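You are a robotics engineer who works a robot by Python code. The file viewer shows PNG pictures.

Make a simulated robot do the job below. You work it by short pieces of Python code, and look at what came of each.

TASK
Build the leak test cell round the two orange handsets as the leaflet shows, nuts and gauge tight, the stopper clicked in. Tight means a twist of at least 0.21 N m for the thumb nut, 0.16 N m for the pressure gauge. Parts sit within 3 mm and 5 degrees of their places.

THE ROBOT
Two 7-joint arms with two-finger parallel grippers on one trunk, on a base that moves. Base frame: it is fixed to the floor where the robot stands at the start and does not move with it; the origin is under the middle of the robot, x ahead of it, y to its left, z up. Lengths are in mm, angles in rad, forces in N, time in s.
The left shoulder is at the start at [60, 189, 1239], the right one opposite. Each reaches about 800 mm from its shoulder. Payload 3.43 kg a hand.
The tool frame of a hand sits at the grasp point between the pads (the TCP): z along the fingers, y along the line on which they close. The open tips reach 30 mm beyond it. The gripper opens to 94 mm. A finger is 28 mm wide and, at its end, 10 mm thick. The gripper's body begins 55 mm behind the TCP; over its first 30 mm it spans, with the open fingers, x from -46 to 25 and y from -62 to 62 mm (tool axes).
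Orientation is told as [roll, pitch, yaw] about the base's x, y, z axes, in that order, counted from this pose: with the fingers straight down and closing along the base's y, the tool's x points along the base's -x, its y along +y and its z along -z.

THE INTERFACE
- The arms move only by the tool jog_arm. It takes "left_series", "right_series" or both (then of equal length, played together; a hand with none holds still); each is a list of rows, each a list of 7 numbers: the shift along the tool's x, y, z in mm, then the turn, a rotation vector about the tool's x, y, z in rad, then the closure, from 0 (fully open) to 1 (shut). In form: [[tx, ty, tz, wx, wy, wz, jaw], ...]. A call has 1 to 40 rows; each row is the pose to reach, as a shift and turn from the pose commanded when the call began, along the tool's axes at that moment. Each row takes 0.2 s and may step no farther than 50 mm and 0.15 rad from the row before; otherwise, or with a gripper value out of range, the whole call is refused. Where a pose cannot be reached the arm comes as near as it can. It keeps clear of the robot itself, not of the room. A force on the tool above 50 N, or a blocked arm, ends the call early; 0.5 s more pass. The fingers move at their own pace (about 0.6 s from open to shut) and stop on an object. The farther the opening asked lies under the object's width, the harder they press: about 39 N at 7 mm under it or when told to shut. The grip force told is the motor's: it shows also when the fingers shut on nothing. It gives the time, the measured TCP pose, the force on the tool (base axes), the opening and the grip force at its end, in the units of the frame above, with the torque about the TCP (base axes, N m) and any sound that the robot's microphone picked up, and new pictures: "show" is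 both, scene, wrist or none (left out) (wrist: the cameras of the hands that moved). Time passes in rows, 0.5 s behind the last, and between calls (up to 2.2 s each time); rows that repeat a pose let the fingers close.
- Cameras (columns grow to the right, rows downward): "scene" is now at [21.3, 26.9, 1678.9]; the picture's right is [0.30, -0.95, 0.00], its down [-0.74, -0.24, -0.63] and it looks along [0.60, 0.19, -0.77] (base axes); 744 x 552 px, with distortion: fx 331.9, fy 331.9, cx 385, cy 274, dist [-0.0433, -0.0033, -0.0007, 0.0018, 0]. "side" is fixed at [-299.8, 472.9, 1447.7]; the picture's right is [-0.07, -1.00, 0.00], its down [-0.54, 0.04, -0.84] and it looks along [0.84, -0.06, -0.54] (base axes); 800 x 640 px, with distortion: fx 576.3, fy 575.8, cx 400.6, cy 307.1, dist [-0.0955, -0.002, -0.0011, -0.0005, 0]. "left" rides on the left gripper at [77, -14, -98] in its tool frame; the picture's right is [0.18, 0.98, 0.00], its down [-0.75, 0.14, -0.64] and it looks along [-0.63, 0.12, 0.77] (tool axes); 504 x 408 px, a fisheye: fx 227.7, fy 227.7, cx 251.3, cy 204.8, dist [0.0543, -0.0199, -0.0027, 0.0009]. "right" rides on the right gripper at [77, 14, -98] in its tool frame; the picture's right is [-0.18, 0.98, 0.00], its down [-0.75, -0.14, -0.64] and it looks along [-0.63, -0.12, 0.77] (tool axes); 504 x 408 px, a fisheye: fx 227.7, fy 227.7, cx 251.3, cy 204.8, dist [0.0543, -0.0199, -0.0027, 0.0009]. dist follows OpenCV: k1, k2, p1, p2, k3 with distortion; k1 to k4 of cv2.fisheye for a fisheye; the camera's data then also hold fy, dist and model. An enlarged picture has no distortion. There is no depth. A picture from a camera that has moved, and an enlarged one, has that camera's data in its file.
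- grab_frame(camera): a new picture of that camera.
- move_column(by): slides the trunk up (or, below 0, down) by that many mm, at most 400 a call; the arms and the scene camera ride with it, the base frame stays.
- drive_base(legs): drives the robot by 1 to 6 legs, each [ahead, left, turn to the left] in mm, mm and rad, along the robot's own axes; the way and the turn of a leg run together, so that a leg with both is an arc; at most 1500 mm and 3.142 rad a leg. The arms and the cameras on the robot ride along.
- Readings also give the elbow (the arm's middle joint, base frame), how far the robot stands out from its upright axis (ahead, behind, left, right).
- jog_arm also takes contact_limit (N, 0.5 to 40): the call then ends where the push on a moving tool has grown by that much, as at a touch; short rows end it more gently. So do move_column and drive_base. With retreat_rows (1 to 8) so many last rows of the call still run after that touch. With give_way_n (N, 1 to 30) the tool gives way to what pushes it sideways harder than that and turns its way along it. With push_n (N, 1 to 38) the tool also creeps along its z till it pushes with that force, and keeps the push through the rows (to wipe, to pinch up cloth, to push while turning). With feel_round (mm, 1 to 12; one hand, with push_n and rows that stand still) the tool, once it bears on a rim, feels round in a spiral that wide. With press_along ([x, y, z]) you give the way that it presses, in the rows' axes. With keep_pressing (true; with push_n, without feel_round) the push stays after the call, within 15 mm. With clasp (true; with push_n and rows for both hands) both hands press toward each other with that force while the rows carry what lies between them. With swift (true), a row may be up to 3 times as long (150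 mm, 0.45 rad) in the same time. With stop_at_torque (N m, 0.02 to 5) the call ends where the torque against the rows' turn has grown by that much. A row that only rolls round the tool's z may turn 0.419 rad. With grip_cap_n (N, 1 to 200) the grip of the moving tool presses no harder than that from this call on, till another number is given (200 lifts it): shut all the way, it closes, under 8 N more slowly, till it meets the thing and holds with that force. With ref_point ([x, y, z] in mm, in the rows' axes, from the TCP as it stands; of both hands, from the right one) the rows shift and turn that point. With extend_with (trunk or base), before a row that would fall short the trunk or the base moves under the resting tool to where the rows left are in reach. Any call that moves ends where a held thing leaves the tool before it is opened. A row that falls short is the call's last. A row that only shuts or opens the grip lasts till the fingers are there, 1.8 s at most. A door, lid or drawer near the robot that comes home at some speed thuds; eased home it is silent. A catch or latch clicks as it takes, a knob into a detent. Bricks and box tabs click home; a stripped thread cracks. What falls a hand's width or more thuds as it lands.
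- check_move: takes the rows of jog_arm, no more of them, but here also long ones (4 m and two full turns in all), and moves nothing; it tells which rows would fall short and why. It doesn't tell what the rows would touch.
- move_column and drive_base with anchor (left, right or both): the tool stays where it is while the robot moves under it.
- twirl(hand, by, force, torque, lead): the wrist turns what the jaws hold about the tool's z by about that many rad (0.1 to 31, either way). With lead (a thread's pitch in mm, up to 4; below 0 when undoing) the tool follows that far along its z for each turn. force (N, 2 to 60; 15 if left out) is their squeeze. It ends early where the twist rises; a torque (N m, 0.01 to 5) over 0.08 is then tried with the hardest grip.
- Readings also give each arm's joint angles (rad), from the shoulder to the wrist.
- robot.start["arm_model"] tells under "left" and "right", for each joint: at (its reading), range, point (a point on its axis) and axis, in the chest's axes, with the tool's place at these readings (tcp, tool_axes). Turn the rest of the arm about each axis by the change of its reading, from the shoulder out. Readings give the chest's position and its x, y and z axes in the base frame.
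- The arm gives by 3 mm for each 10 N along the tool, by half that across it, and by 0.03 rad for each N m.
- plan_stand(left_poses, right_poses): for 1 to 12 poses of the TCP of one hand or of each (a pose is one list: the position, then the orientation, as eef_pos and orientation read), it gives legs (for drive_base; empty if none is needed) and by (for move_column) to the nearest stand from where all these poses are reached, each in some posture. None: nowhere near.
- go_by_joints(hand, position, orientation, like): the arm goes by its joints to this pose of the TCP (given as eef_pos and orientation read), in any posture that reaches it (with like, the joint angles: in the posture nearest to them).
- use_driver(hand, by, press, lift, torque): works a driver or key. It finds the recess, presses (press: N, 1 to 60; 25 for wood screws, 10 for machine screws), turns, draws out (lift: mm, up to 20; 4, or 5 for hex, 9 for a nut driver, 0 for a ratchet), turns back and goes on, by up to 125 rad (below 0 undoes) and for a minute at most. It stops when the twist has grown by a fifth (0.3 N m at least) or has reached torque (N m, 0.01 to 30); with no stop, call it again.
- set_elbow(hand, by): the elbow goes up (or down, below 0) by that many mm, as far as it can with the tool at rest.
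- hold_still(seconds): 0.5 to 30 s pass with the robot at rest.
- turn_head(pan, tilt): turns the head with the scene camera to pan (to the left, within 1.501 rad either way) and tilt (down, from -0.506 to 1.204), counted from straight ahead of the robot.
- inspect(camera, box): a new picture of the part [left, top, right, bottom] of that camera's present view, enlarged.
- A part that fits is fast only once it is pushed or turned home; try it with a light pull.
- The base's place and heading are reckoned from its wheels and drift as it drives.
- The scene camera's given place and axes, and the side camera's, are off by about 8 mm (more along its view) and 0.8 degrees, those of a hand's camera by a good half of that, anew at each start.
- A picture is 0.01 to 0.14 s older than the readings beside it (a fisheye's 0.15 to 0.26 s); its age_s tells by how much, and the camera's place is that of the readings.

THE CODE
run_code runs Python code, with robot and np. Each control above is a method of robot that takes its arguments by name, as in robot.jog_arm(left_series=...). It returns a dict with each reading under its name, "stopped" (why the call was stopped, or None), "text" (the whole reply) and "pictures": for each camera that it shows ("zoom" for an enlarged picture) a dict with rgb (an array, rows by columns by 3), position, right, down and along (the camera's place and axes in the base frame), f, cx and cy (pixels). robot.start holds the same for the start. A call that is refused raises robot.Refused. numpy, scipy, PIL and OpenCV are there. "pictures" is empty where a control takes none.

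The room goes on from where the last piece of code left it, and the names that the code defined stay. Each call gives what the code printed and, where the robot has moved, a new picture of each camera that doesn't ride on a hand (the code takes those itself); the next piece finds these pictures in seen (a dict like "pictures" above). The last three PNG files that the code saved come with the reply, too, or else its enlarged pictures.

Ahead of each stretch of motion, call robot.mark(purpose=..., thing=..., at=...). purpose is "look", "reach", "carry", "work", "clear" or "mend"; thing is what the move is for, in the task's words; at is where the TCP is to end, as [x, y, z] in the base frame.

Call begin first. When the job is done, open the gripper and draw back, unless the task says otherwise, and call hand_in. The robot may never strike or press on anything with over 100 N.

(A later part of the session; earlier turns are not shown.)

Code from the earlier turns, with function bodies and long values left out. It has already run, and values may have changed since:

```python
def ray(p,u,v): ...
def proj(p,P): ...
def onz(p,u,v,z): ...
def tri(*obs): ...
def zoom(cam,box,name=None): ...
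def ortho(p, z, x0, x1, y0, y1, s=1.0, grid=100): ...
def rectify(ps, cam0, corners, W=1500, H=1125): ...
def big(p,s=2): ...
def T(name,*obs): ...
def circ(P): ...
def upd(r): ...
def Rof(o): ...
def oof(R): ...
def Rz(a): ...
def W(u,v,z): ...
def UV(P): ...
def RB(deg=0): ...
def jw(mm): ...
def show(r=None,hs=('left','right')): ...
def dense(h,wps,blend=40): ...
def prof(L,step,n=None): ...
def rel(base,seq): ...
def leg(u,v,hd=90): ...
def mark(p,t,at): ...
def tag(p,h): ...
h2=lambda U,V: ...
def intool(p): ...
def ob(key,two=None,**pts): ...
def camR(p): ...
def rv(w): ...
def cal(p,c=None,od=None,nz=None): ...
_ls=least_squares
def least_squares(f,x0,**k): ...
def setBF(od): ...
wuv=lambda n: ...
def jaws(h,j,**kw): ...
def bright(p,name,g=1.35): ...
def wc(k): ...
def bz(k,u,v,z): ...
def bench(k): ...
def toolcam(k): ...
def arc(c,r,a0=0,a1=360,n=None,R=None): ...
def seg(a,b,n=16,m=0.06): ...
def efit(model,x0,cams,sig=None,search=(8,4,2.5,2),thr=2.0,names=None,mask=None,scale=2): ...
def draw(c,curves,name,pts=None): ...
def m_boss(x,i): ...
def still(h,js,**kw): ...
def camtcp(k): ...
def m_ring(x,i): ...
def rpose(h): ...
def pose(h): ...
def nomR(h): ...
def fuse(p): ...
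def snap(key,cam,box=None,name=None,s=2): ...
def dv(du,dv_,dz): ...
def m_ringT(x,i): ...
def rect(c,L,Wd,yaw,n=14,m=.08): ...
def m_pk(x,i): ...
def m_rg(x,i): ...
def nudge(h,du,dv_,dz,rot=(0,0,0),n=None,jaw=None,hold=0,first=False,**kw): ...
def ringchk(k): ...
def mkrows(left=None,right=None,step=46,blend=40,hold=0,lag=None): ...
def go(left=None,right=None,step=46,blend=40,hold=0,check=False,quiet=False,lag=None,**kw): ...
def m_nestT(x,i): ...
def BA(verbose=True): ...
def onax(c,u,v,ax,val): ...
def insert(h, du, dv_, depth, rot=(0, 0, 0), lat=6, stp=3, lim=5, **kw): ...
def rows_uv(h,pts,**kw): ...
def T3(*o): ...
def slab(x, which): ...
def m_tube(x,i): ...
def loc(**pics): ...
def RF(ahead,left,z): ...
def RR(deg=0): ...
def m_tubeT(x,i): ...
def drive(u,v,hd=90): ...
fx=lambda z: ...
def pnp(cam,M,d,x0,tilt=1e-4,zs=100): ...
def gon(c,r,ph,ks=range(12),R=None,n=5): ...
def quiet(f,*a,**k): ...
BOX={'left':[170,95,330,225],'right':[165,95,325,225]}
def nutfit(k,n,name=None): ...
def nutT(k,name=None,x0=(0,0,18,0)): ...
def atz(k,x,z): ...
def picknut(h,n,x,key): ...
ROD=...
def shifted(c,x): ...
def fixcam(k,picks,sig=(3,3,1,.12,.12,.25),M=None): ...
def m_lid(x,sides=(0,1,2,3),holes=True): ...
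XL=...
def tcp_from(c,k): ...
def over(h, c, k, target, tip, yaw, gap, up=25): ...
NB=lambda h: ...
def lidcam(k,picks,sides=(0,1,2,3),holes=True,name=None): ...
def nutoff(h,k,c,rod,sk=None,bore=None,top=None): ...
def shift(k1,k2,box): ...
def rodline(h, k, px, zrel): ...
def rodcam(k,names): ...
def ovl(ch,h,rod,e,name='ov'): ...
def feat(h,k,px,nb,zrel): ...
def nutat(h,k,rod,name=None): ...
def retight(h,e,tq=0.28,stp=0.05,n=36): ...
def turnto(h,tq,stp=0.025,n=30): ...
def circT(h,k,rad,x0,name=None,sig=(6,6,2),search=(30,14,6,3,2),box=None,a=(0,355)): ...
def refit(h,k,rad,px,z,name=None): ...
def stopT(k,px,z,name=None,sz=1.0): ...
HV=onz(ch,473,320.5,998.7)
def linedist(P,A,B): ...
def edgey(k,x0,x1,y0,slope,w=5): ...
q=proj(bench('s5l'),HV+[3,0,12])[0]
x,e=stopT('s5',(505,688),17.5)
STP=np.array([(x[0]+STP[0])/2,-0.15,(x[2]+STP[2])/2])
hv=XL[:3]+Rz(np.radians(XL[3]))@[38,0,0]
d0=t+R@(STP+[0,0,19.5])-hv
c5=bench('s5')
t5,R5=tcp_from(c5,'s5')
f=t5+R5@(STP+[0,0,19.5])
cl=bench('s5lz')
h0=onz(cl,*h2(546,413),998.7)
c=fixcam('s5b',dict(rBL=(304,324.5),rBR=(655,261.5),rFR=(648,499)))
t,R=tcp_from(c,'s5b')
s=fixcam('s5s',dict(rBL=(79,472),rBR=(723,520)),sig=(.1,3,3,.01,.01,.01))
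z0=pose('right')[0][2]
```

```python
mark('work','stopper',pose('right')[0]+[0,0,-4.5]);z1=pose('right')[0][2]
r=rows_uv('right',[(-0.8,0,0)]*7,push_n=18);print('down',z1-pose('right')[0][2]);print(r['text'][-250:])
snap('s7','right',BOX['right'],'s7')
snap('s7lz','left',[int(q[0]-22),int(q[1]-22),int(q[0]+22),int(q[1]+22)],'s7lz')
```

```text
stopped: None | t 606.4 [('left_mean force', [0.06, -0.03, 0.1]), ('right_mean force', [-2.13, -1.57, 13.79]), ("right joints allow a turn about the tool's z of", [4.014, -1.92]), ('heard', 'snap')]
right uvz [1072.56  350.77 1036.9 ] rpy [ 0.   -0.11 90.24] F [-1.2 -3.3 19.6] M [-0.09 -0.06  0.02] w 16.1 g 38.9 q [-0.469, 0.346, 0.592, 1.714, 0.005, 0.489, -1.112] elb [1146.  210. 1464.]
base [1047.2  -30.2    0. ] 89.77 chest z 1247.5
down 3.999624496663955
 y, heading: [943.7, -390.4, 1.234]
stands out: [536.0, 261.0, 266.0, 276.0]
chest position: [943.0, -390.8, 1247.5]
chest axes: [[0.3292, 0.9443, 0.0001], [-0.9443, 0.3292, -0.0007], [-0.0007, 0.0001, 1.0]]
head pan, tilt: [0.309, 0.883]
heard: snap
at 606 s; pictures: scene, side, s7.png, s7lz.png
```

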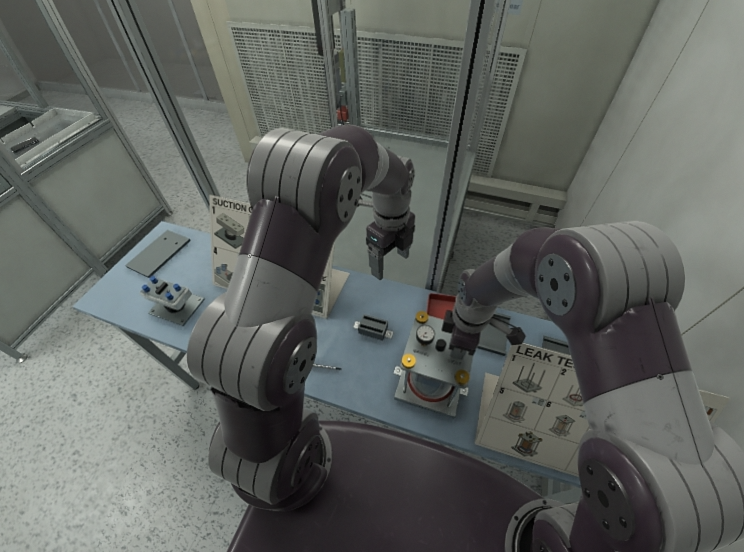

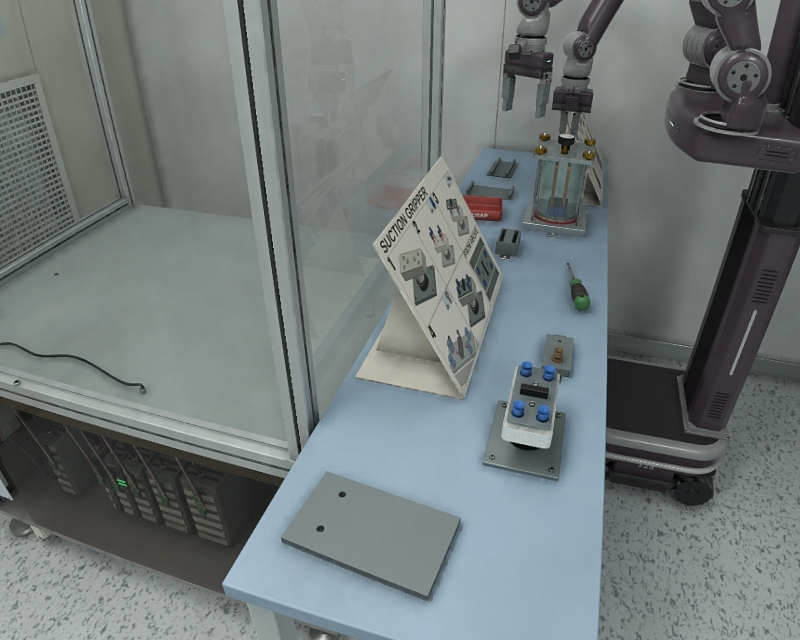

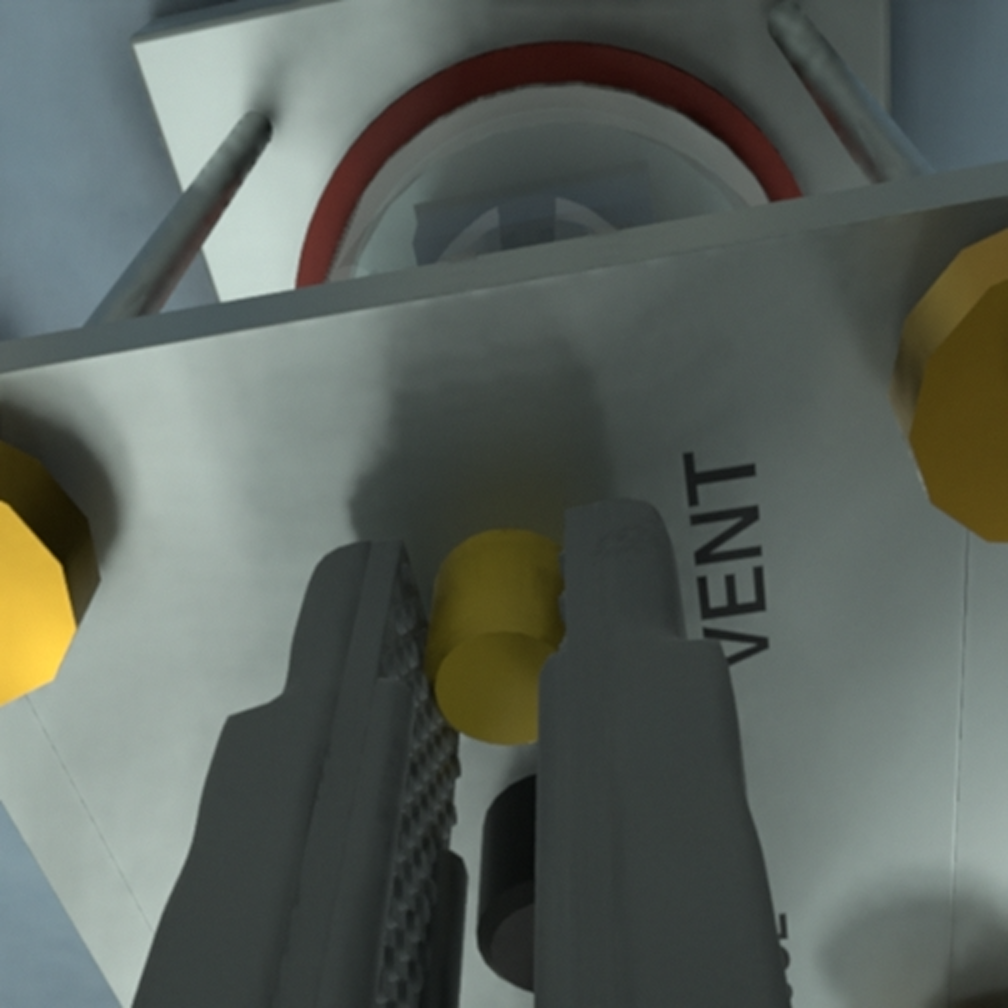

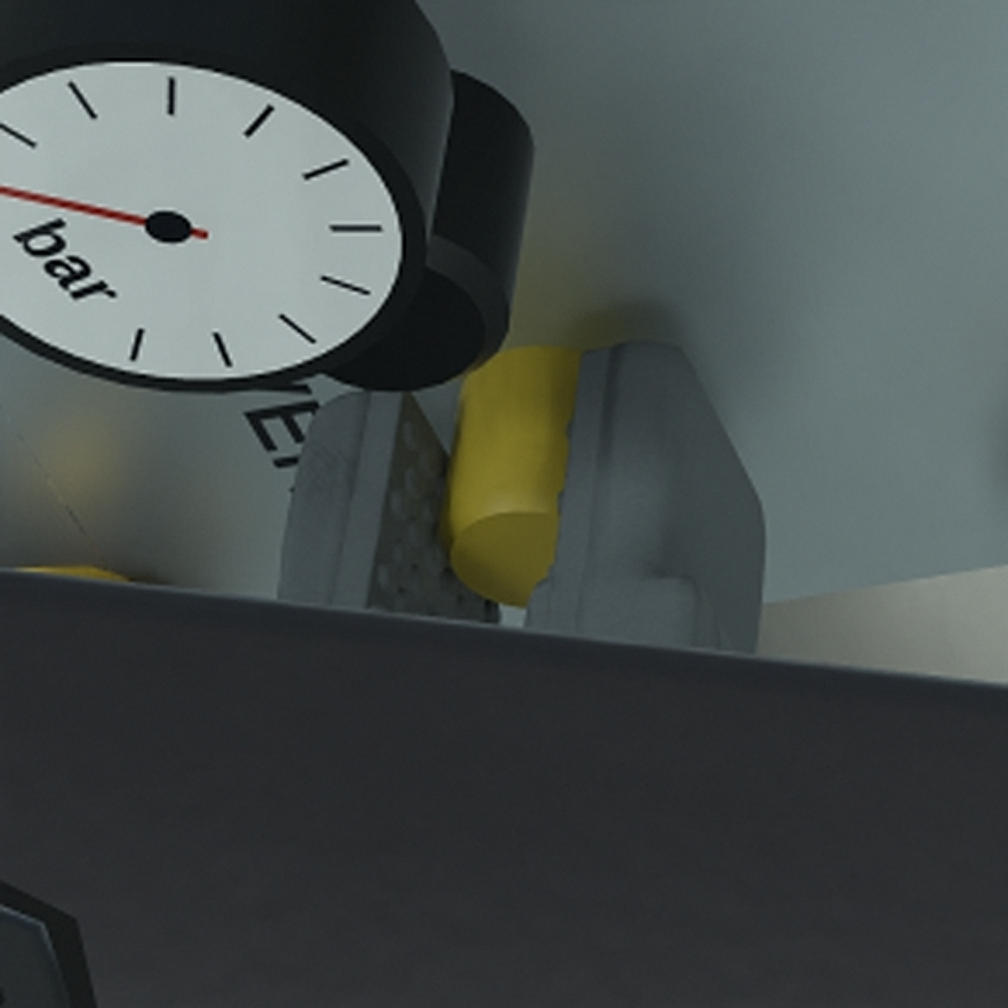

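```python
z2=pose('right')[0][2]
r=rows_uv('right',[(0,-0.2,0.4),(0,-0.3,0.8),(0,-0.3,1.2),(0,-0.3,1.2),(0,-0.3,1.2)],contact_limit=5);print('up',pose('right')[0][2]-z2);print(r['text'][-120:])
```

```text
stopped: None | t 607.6 [('left_mean force', [0.63, 0.09, -0.15]), ('right_mean force', [-4.4, -1.85, 12.82]), ("right joints allow a turn about the tool's z of", [4.014, -1.745])]
right uvz [1072.56  350.77 1036.9 ] rpy [ 0.06 -0.23 90.24] F [-2.5 -2.7 12.8] M [-0.1   0.02 -0.03] w 16.1 g 38.8 q [-0.468, 0.344, 0.593, 1.716, 0.009, 0.489, -1.117] elb [1146.  210. 1464.]
base [1047.2  -30.2    0. ] 89.77 chest z 1247.4
up 0.9137054562884259
hest axes: [[0.3291, 0.9443, -0.0002], [-0.9443, 0.3291, -0.0011], [-0.001, 0.0006, 1.0]]
head pan, tilt: [0.309, 0.883]
at 608 s; pictures: scene, side
```

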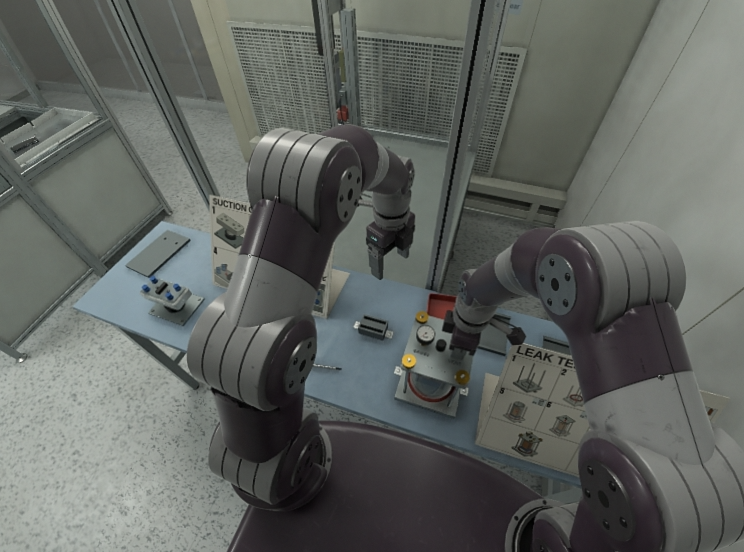

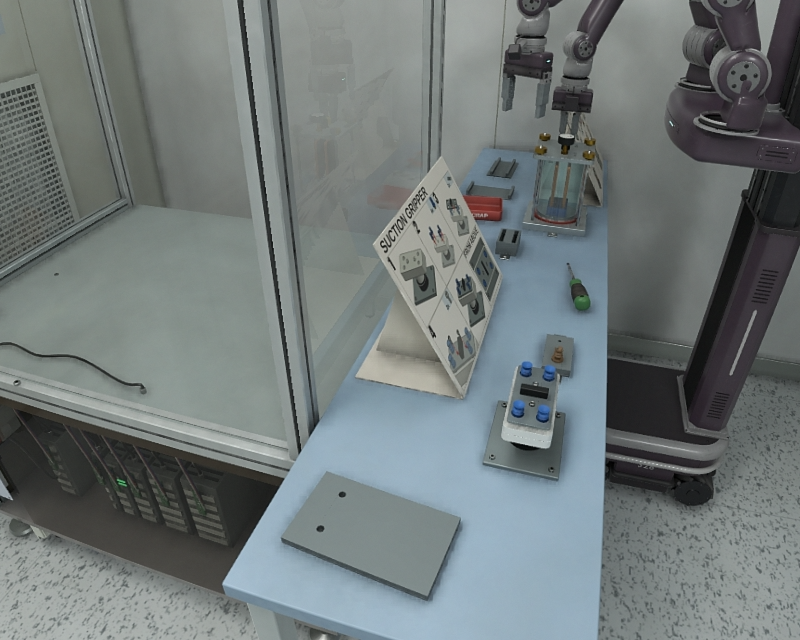

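```python
r=rows_uv('right',[(-.3,-.1,1),(-.5,-.2,2),(-.5,-.2,2.7),(-.5,-.2,3.2),(-.5,-.2,3.6),(-.5,-.2,4),(-.5,-.2,4),(-.5,-.2,4)],contact_limit=4);print(r['text'][-120:])
snap('s8lz','left',[int(q[0]-22),int(q[1]-22),int(q[0]+22),int(q[1]+22)],'s8lz')
```

```text
stopped: None | t 609.4 [('left_mean force', [0.52, 0.09, 0.25]), ('right_mean force', [-2.38, -0.35, 2.21]), ("right joints allow a turn about the tool's z of", [4.014, -1.92])]
right uvz [1072.56  350.77 1036.9 ] rpy [ 0.06 -0.11 90.24] F [-1.6 -0.6  1.8] M [-0.06  0.01 -0.07] w 16.1 g 39.1 q [-0.471, 0.34, 0.593, 1.719, 0.005, 0.489, -1.112] elb [1144.  206. 1463.]
base [1047.2  -30.1    0. ] 89.77 chest z 1248.1
est axes: [[0.3291, 0.9443, -0.0013], [-0.9443, 0.3291, -0.0009], [-0.0004, 0.0015, 1.0]]
head pan, tilt: [0.309, 0.883]
at 609 s; pictures: scene, side, s8lz.png
```

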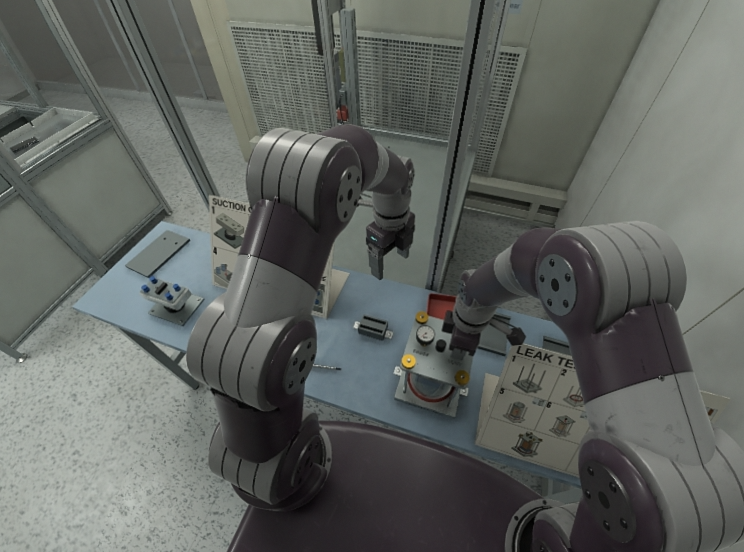

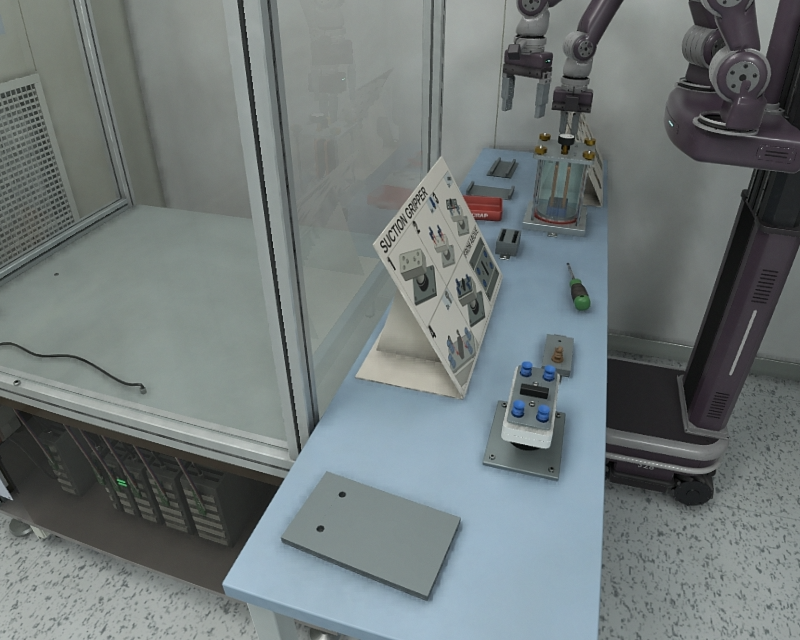

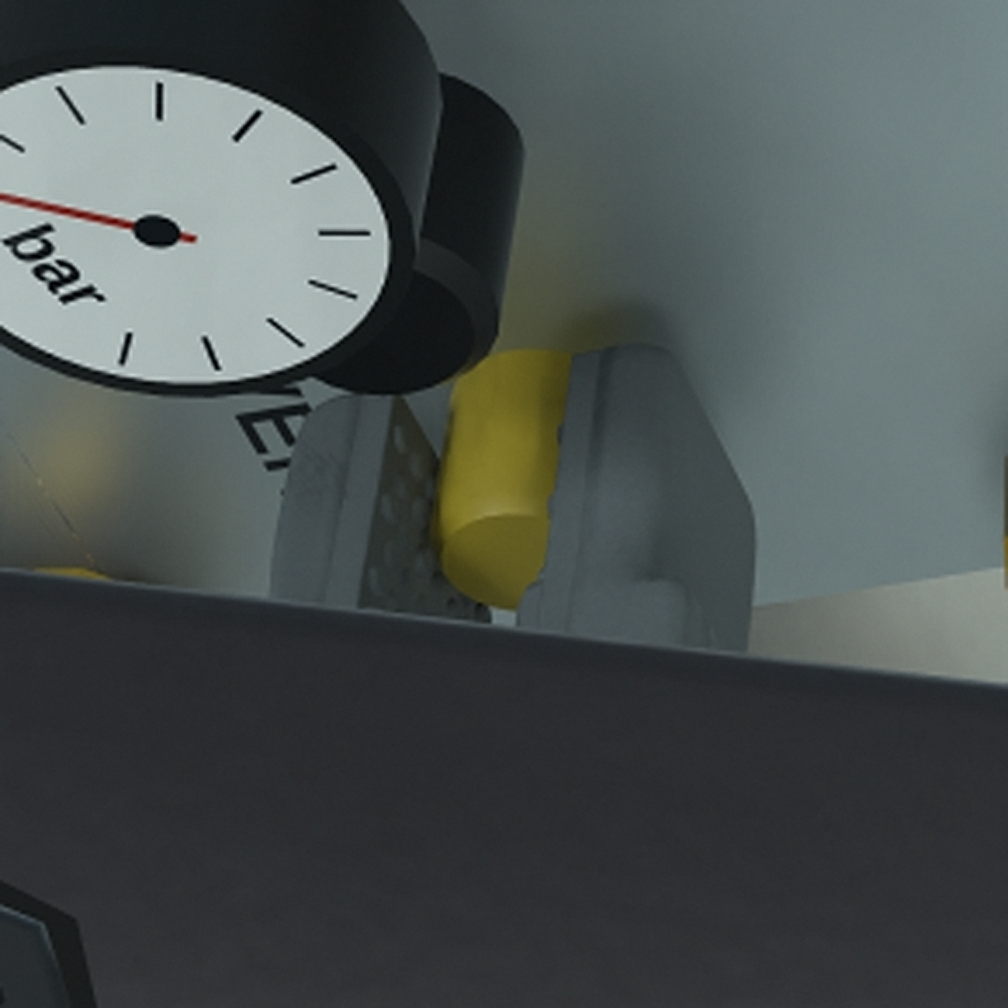

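```python
r=rows_uv('right',[(-.2,0,1),(-.3,0,2),(-.3,0,2),(-.3,0,2)],contact_limit=6);print(r['text'][-120:])
snap('s9lz','left',[int(q[0]-22),int(q[1]-22),int(q[0]+22),int(q[1]+22)],'s9lz')
print('gauge',shift('s8lz','s9lz',(20,40,190,180)),'stopper',shift('s8lz','s9lz',(222,230,275,308)))
```

```text
stopped: None | t 610.4 [('left_mean force', [-0.07, -0.12, 0.27]), ('right_mean force', [-2.72, 0.69, -3.15]), ("right joints allow a turn about the tool's z of", [4.014, -1.92])]
right uvz [1072.56  350.77 1036.9 ] rpy [ 0.06 -0.11 90.24] F [-3.2 -1.  -2.7] M [ 0.01  0.01 -0.01] w 16.1 g 38.9 q [-0.471, 0.339, 0.593, 1.721, 0.005, 0.487, -1.112] elb [1145.  207. 1465.]
base [1047.1  -30.2    0. ] 89.77 chest z 1246.6
hest axes: [[0.3291, 0.9443, -0.0018], [-0.9443, 0.3291, -0.0009], [-0.0003, 0.002, 1.0]]
head pan, tilt: [0.309, 0.883]
gauge (array([-0.42,  0.6 ], dtype=float32), 0.994) stopper (array([-0.59,  0.57], dtype=float32), 0.966)
at 610 s; pictures: scene, side, s9lz.png
```

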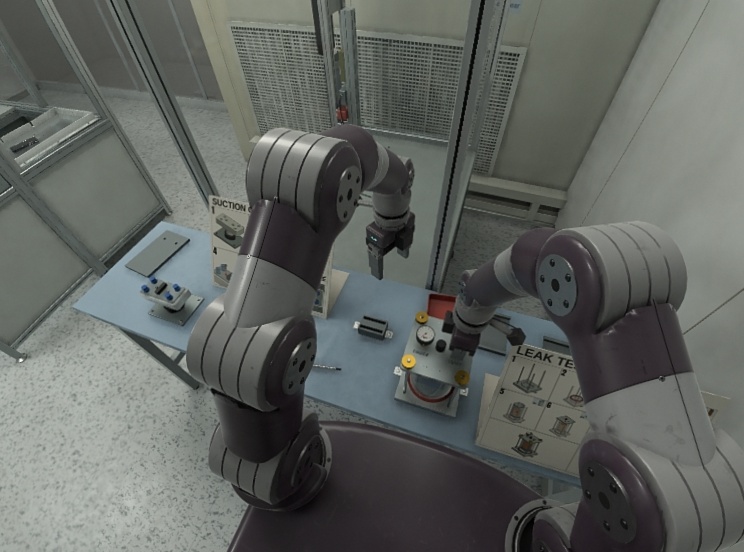

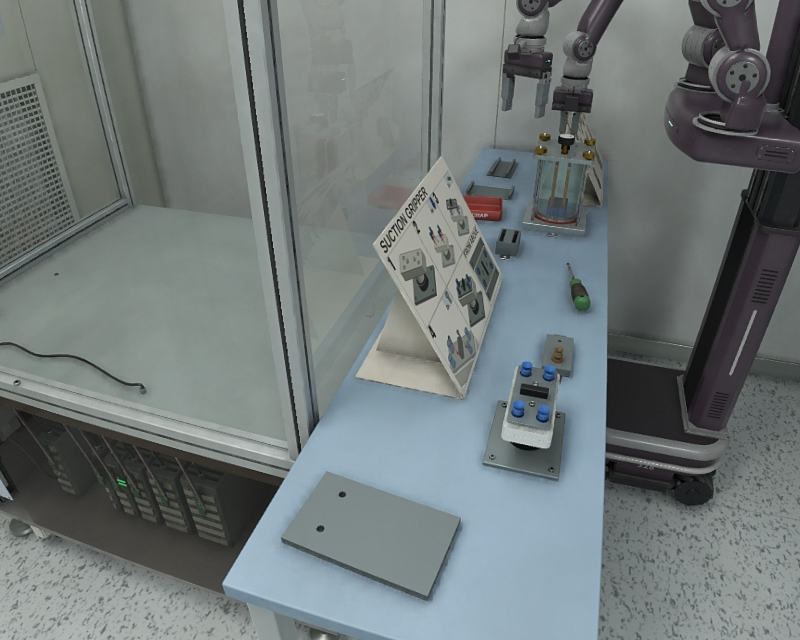

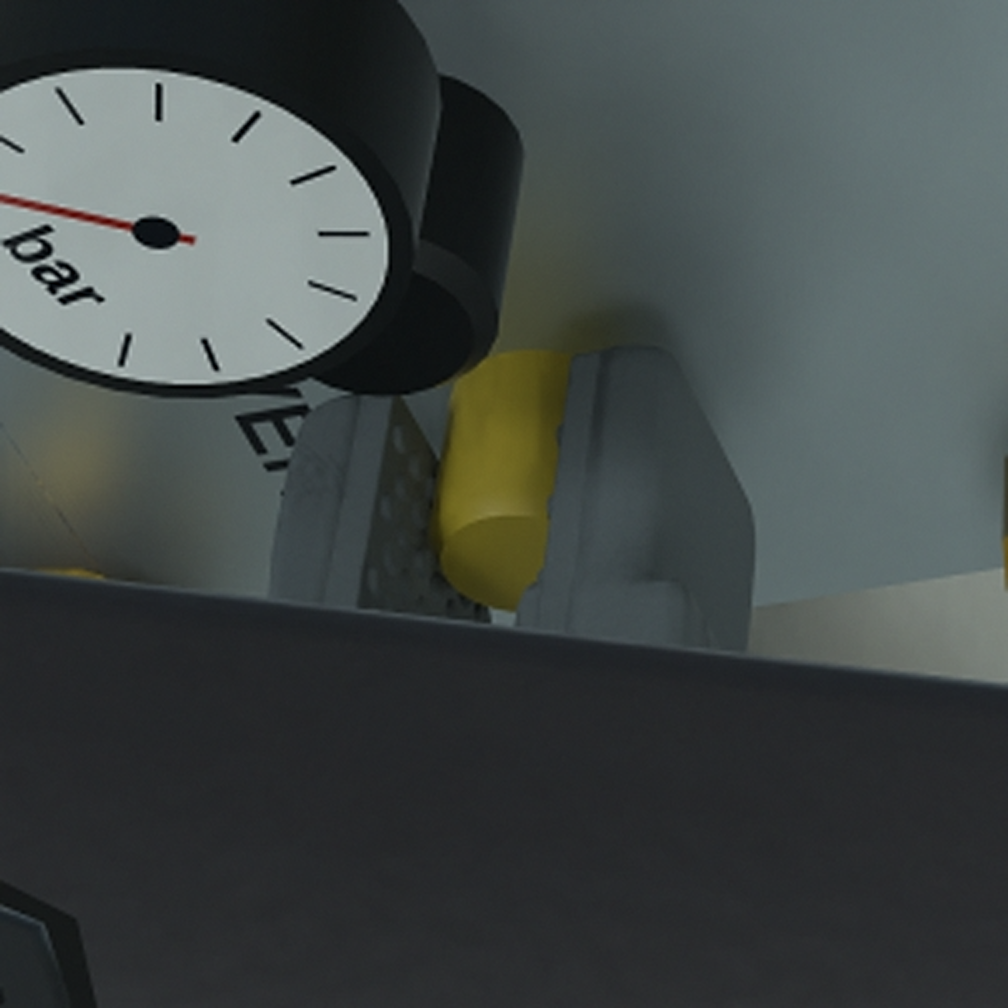

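```python
pr=UV(pose('right')[0]);tg=W(1185,345,1165)
mark('clear','stopper',tg);jaws('right',jw(34))
r=go(right=[(W(pr[0],pr[1],1095),pose('right')[1]),(W(1110,348,1140),RB(90),jw(60)),(tg,RB(90),0.0)],step=32,blend=15,hold=1)
print(r['text'][-80:])
snap('f1','scene',[365,300,515,420],'f1')
snap('f2','side',[495,115,645,240],'f2')
snap('f3','left',[165,115,285,265],'f3')
```

```text
stopped: None | t 611.9 [('left_mean force', [0.17, 0.14, -0.01]), ('right_mean force', [-0.74, 0.39, -0.02]), ("right joints allow a turn about the tool's z of", [4.014, -1.92])]
right uvz [1073.95  350.72 1034.4 ] rpy [ 0.17 -0.11 90.24] F [ 0.1 -0.3  0.5] M [0.01 0.   0.03] w 34.1 g 0.1 q [-0.471, 0.34, 0.593, 1.719, 0.005, 0.49, -1.112] elb [1144.  207. 1463.]
base [1047.2  -30.2    0. ] 89.77 chest z 1246.6
stopped: None | t 614.3 [("right joints allow a turn about the tool's z of", [4.363, -1.571])]
right uvz [1185.11  342.91 1168.5 ] rpy [-0.34  0.17 89.84] F [ 0.1  0.9 -0.1] M [-0.03 -0.04  0.02] w 94.2 g 0.1 q [-0.169, -0.016, 0.447, 1.899, -0.007, 0.803, -1.398] elb [1222.  125. 1534.]
base [1047.2  -30.2    0. ] 89.77 chest z 1246.6
-0.9443, 0.3292, -0.0001], [0.0004, 0.0014, 1.0]]
head pan, tilt: [0.309, 0.883]
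at 614 s; pictures: scene, side, f1.png, f2.png, f3.png
```

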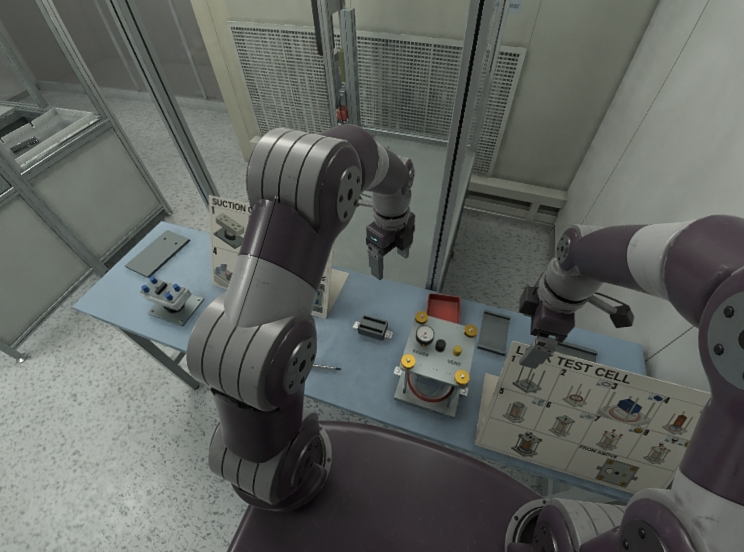

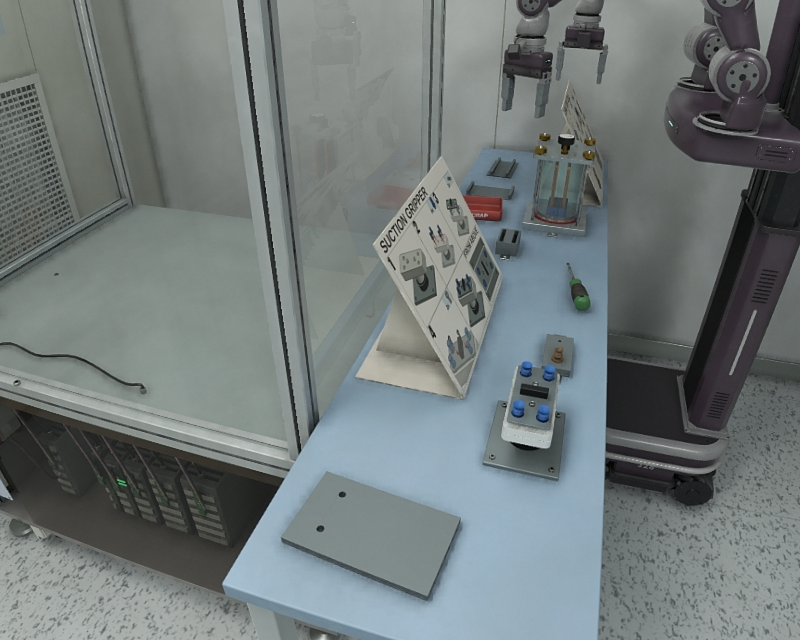

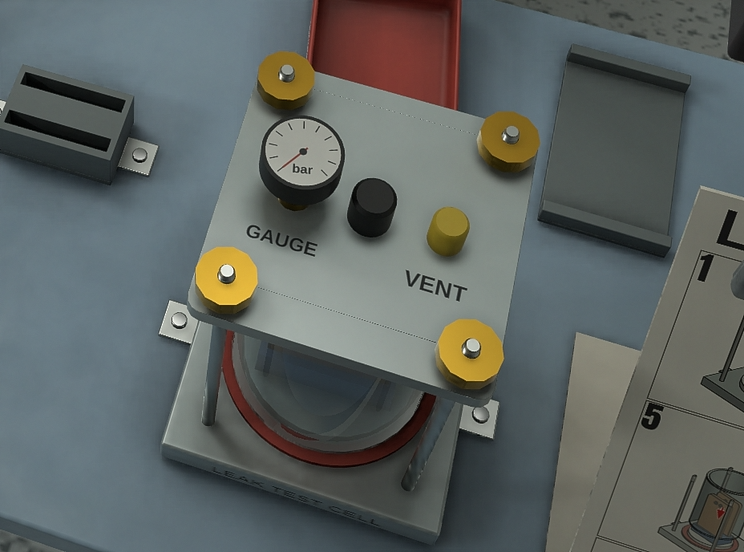

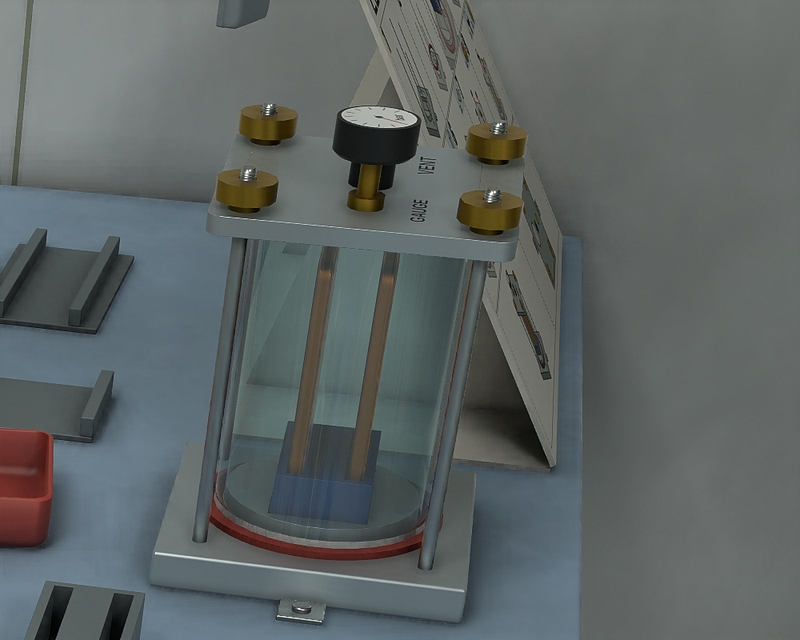

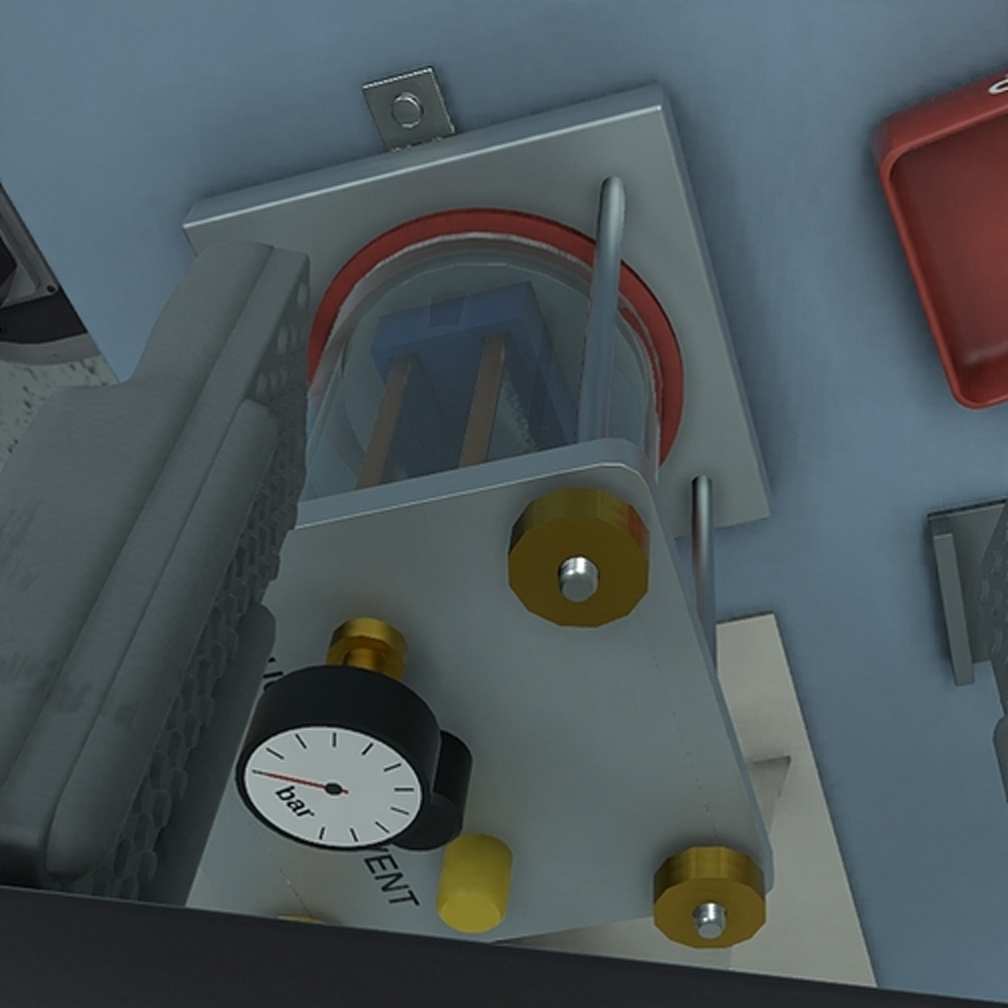

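```python
M=dict(ROD,tab=wuv('tab'))
c1=fixcam('f1',dict(rFL=(287,71.5),rBL=(511.5,132.5),rFR=(227,271),rBR=(472,346),tab=(179,320)),sig=(4,4,2,.2,.2,.25),M=M)
c3=fixcam('f3',dict(rFL=(577,587),rBL=(709,926),tab=(406,109)),sig=(4,4,2,.2,.2,.25),M=M)
c2=fixcam('f2',dict(rFL=(248,169),rBL=(269,105),rFR=(493,191),rBR=(500,123),tab=(302,606)),sig=(.2,3,3,.02,.02,.02),M=M)
C0=np.mean(list(ROD.values()),0)
print('stopper top',tri((c1,450,221.5),(c3,*h2(471,910))),'vent',HV)
print('knob top',onz(c1,374,194,1022)-C0)
def circ(c,pts,z):
    P=np.array([onz(c,*p,z) for p in pts])[:,:2];s=_ls(lambda x:np.linalg.norm(P-x[:2],axis=1)-x[2],[*C0[:2],65]);return s.x
g0=circ(c1,[(224,352),(240,412),(285,455),(335,467),(395,451),(435,402)],826);print('gasket start',g0)
xg=efit(lambda x,i:[arc(x[:3],x[3],*[(190,350),(95,215),(110,250)][i],50)],[g0[0],g0[1],826,g0[2]],[c1,c3,c2],sig=(5,5,4,3),search=(5,3,2),names=['ga','gb','gc']);print('gasket centre off',xg[:2]-C0[:2])
```

```text
fixcam [-2.18 -0.31  0.71  0.01 -0.1   0.12] [ 0.  -0.4 -0.1  0.3 -0.1  0.3  0.1 -0.2  0.1  0.1]
fixcam [-2.34 -0.53 -1.24 -0.01 -0.2   0.08] [-0.  -0.2  0.   0.1  0.   0.1]
fixcam [ 0.   -0.16 -0.07  0.01 -0.   -0.  ] [ 0.5  0.4  0.9 -0.6  0.  -0.3 -0.7  0.1 -0.7  0.4]
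stopper top (array([1070.148,  350.428, 1017.706]), [0.1, 0.1]) vent [1070.681  350.421  998.7  ]
knob top [-0.577  1.15   3.535]
gasket start [1033.656  346.67    62.684]
fit [1032.89  345.79  825.55   61.81] n 110 med px 0.64 sd [0.11 0.09 0.12 0.1 ]
gasket centre off [ 0.206 -4.17 ]
at 614 s; pictures: ga.png, gb.png, gc.png
```

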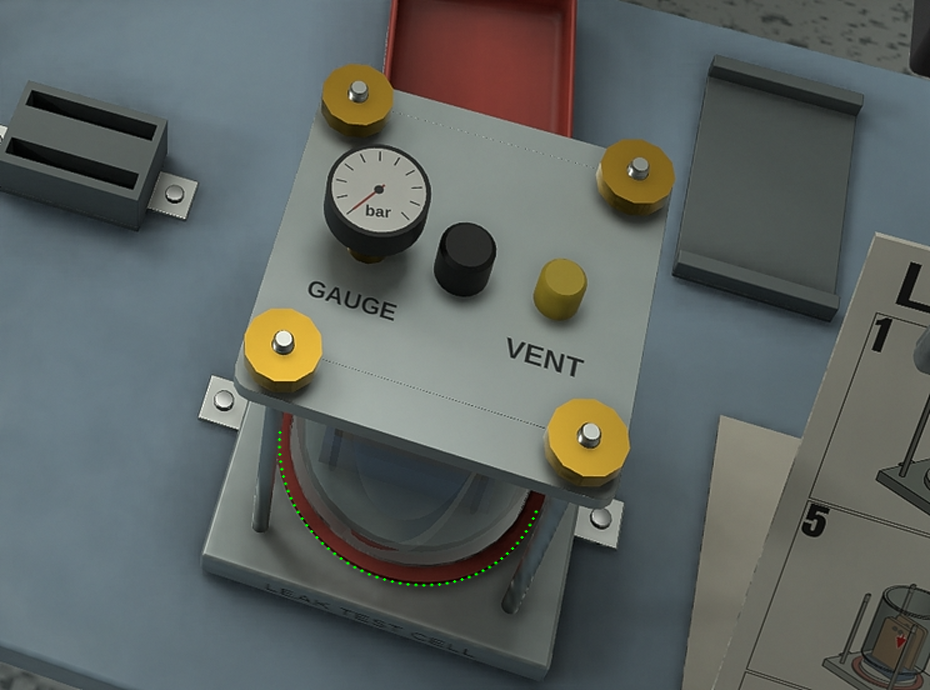

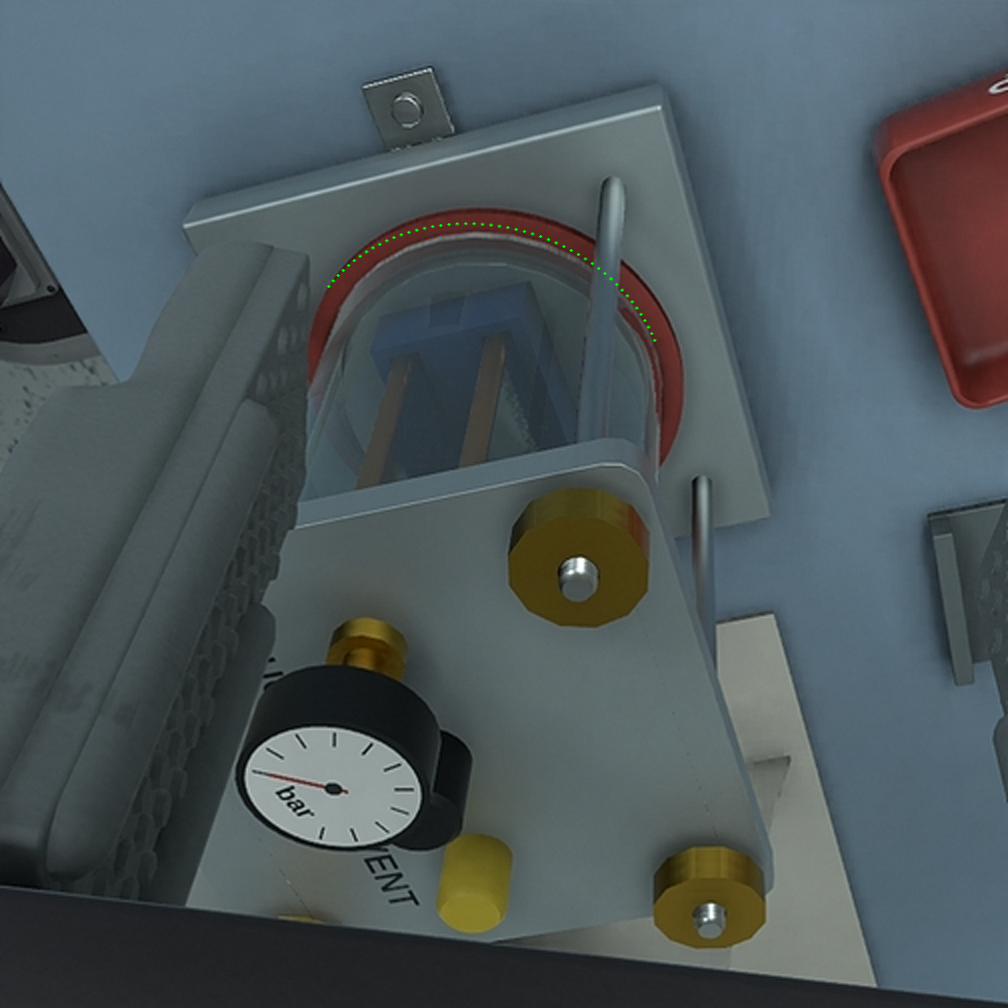

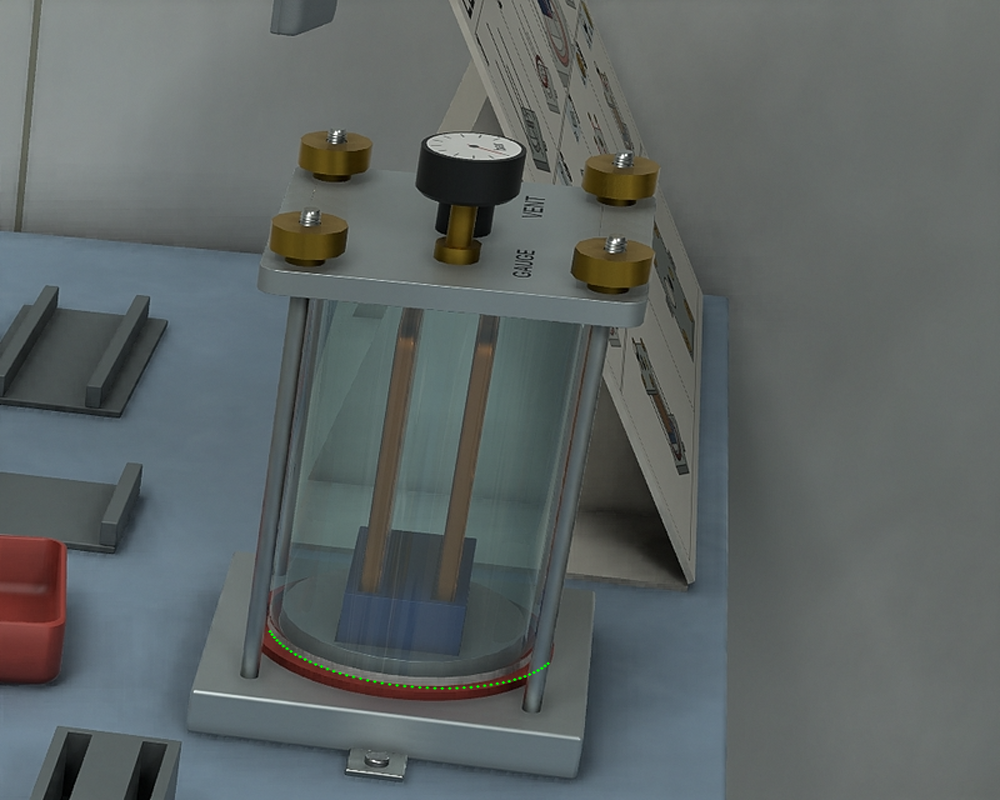

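```python
def circ3(obs,x0):
    def res(x): return np.concatenate([np.linalg.norm(np.array([onz(c,*p,x[2]) for p in pts])[:,:2]-x[:2],axis=1)-x[3] for c,pts in obs])
    s=_ls(res,x0);print(s.x.round(2),'res',s.fun.round(1));return s.x
g0=circ3([(c1,[(224,352),(240,412),(285,455),(335,467),(395,451)]),(c3,[h2(*p) for p in[(330,282),(390,228),(470,208),(560,225),(650,290),(683,385)]]),(c2,[(230,539),(280,554),(340,559),(400,553)])],[*C0[:2],822,66])
xg=efit(lambda x,i:[arc(x[:3],x[3],*[(200,340),(95,205),(125,235)][i],50)],g0,[c1,c3,c2],sig=(5,5,4,3),search=(2.5,2,1.5),names=[None,'gb',None]);print('gasket centre off',xg[:2]-C0[:2])
t0=circ3([(c1,[(236,365),(252,410),(290,441),(340,452),(390,438),(418,412)]),(c3,[h2(*p) for p in[(335,305),(395,250),(470,231),(550,246),(630,305)]]),(c2,[(235,529),(280,543),(340,548),(400,540)])],[*C0[:2],826,59])
print('tube centre off',t0[:2]-C0[:2])
```

```text
[1033.4   350.35  819.69   63.7 ] res [-1.1  0.2  1.1  0.1 -0.3  1.   0.6 -0.  -1.  -0.6 -0.3  2.5  0.8 -1.8 -1.2]
fit [1033.03  349.84  820.17   63.72] n 150 med px 0.1 sd [0.06 0.05 0.06 0.05]
gasket centre off [ 0.349 -0.125]
[1033.03  350.4   823.22   57.43] res [-1.2  0.8  0.1 -0.7 -0.3  0.9  2.3  0.8 -0.2 -1.4 -1.9  3.1  1.1 -1.9 -1.6]
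tube centre off [0.35  0.432]
at 614 s; pictures: gb.png
```

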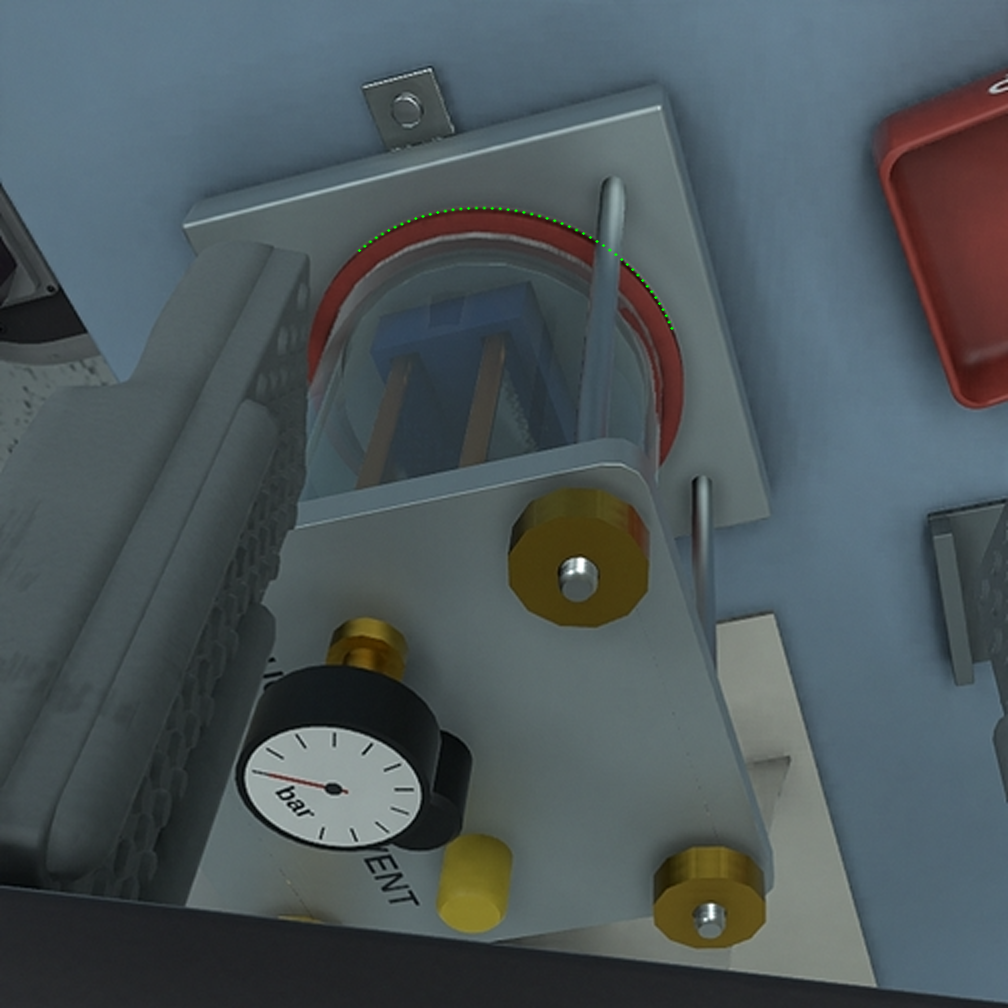

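Request:
hand_in()

```text
Handed in.
```

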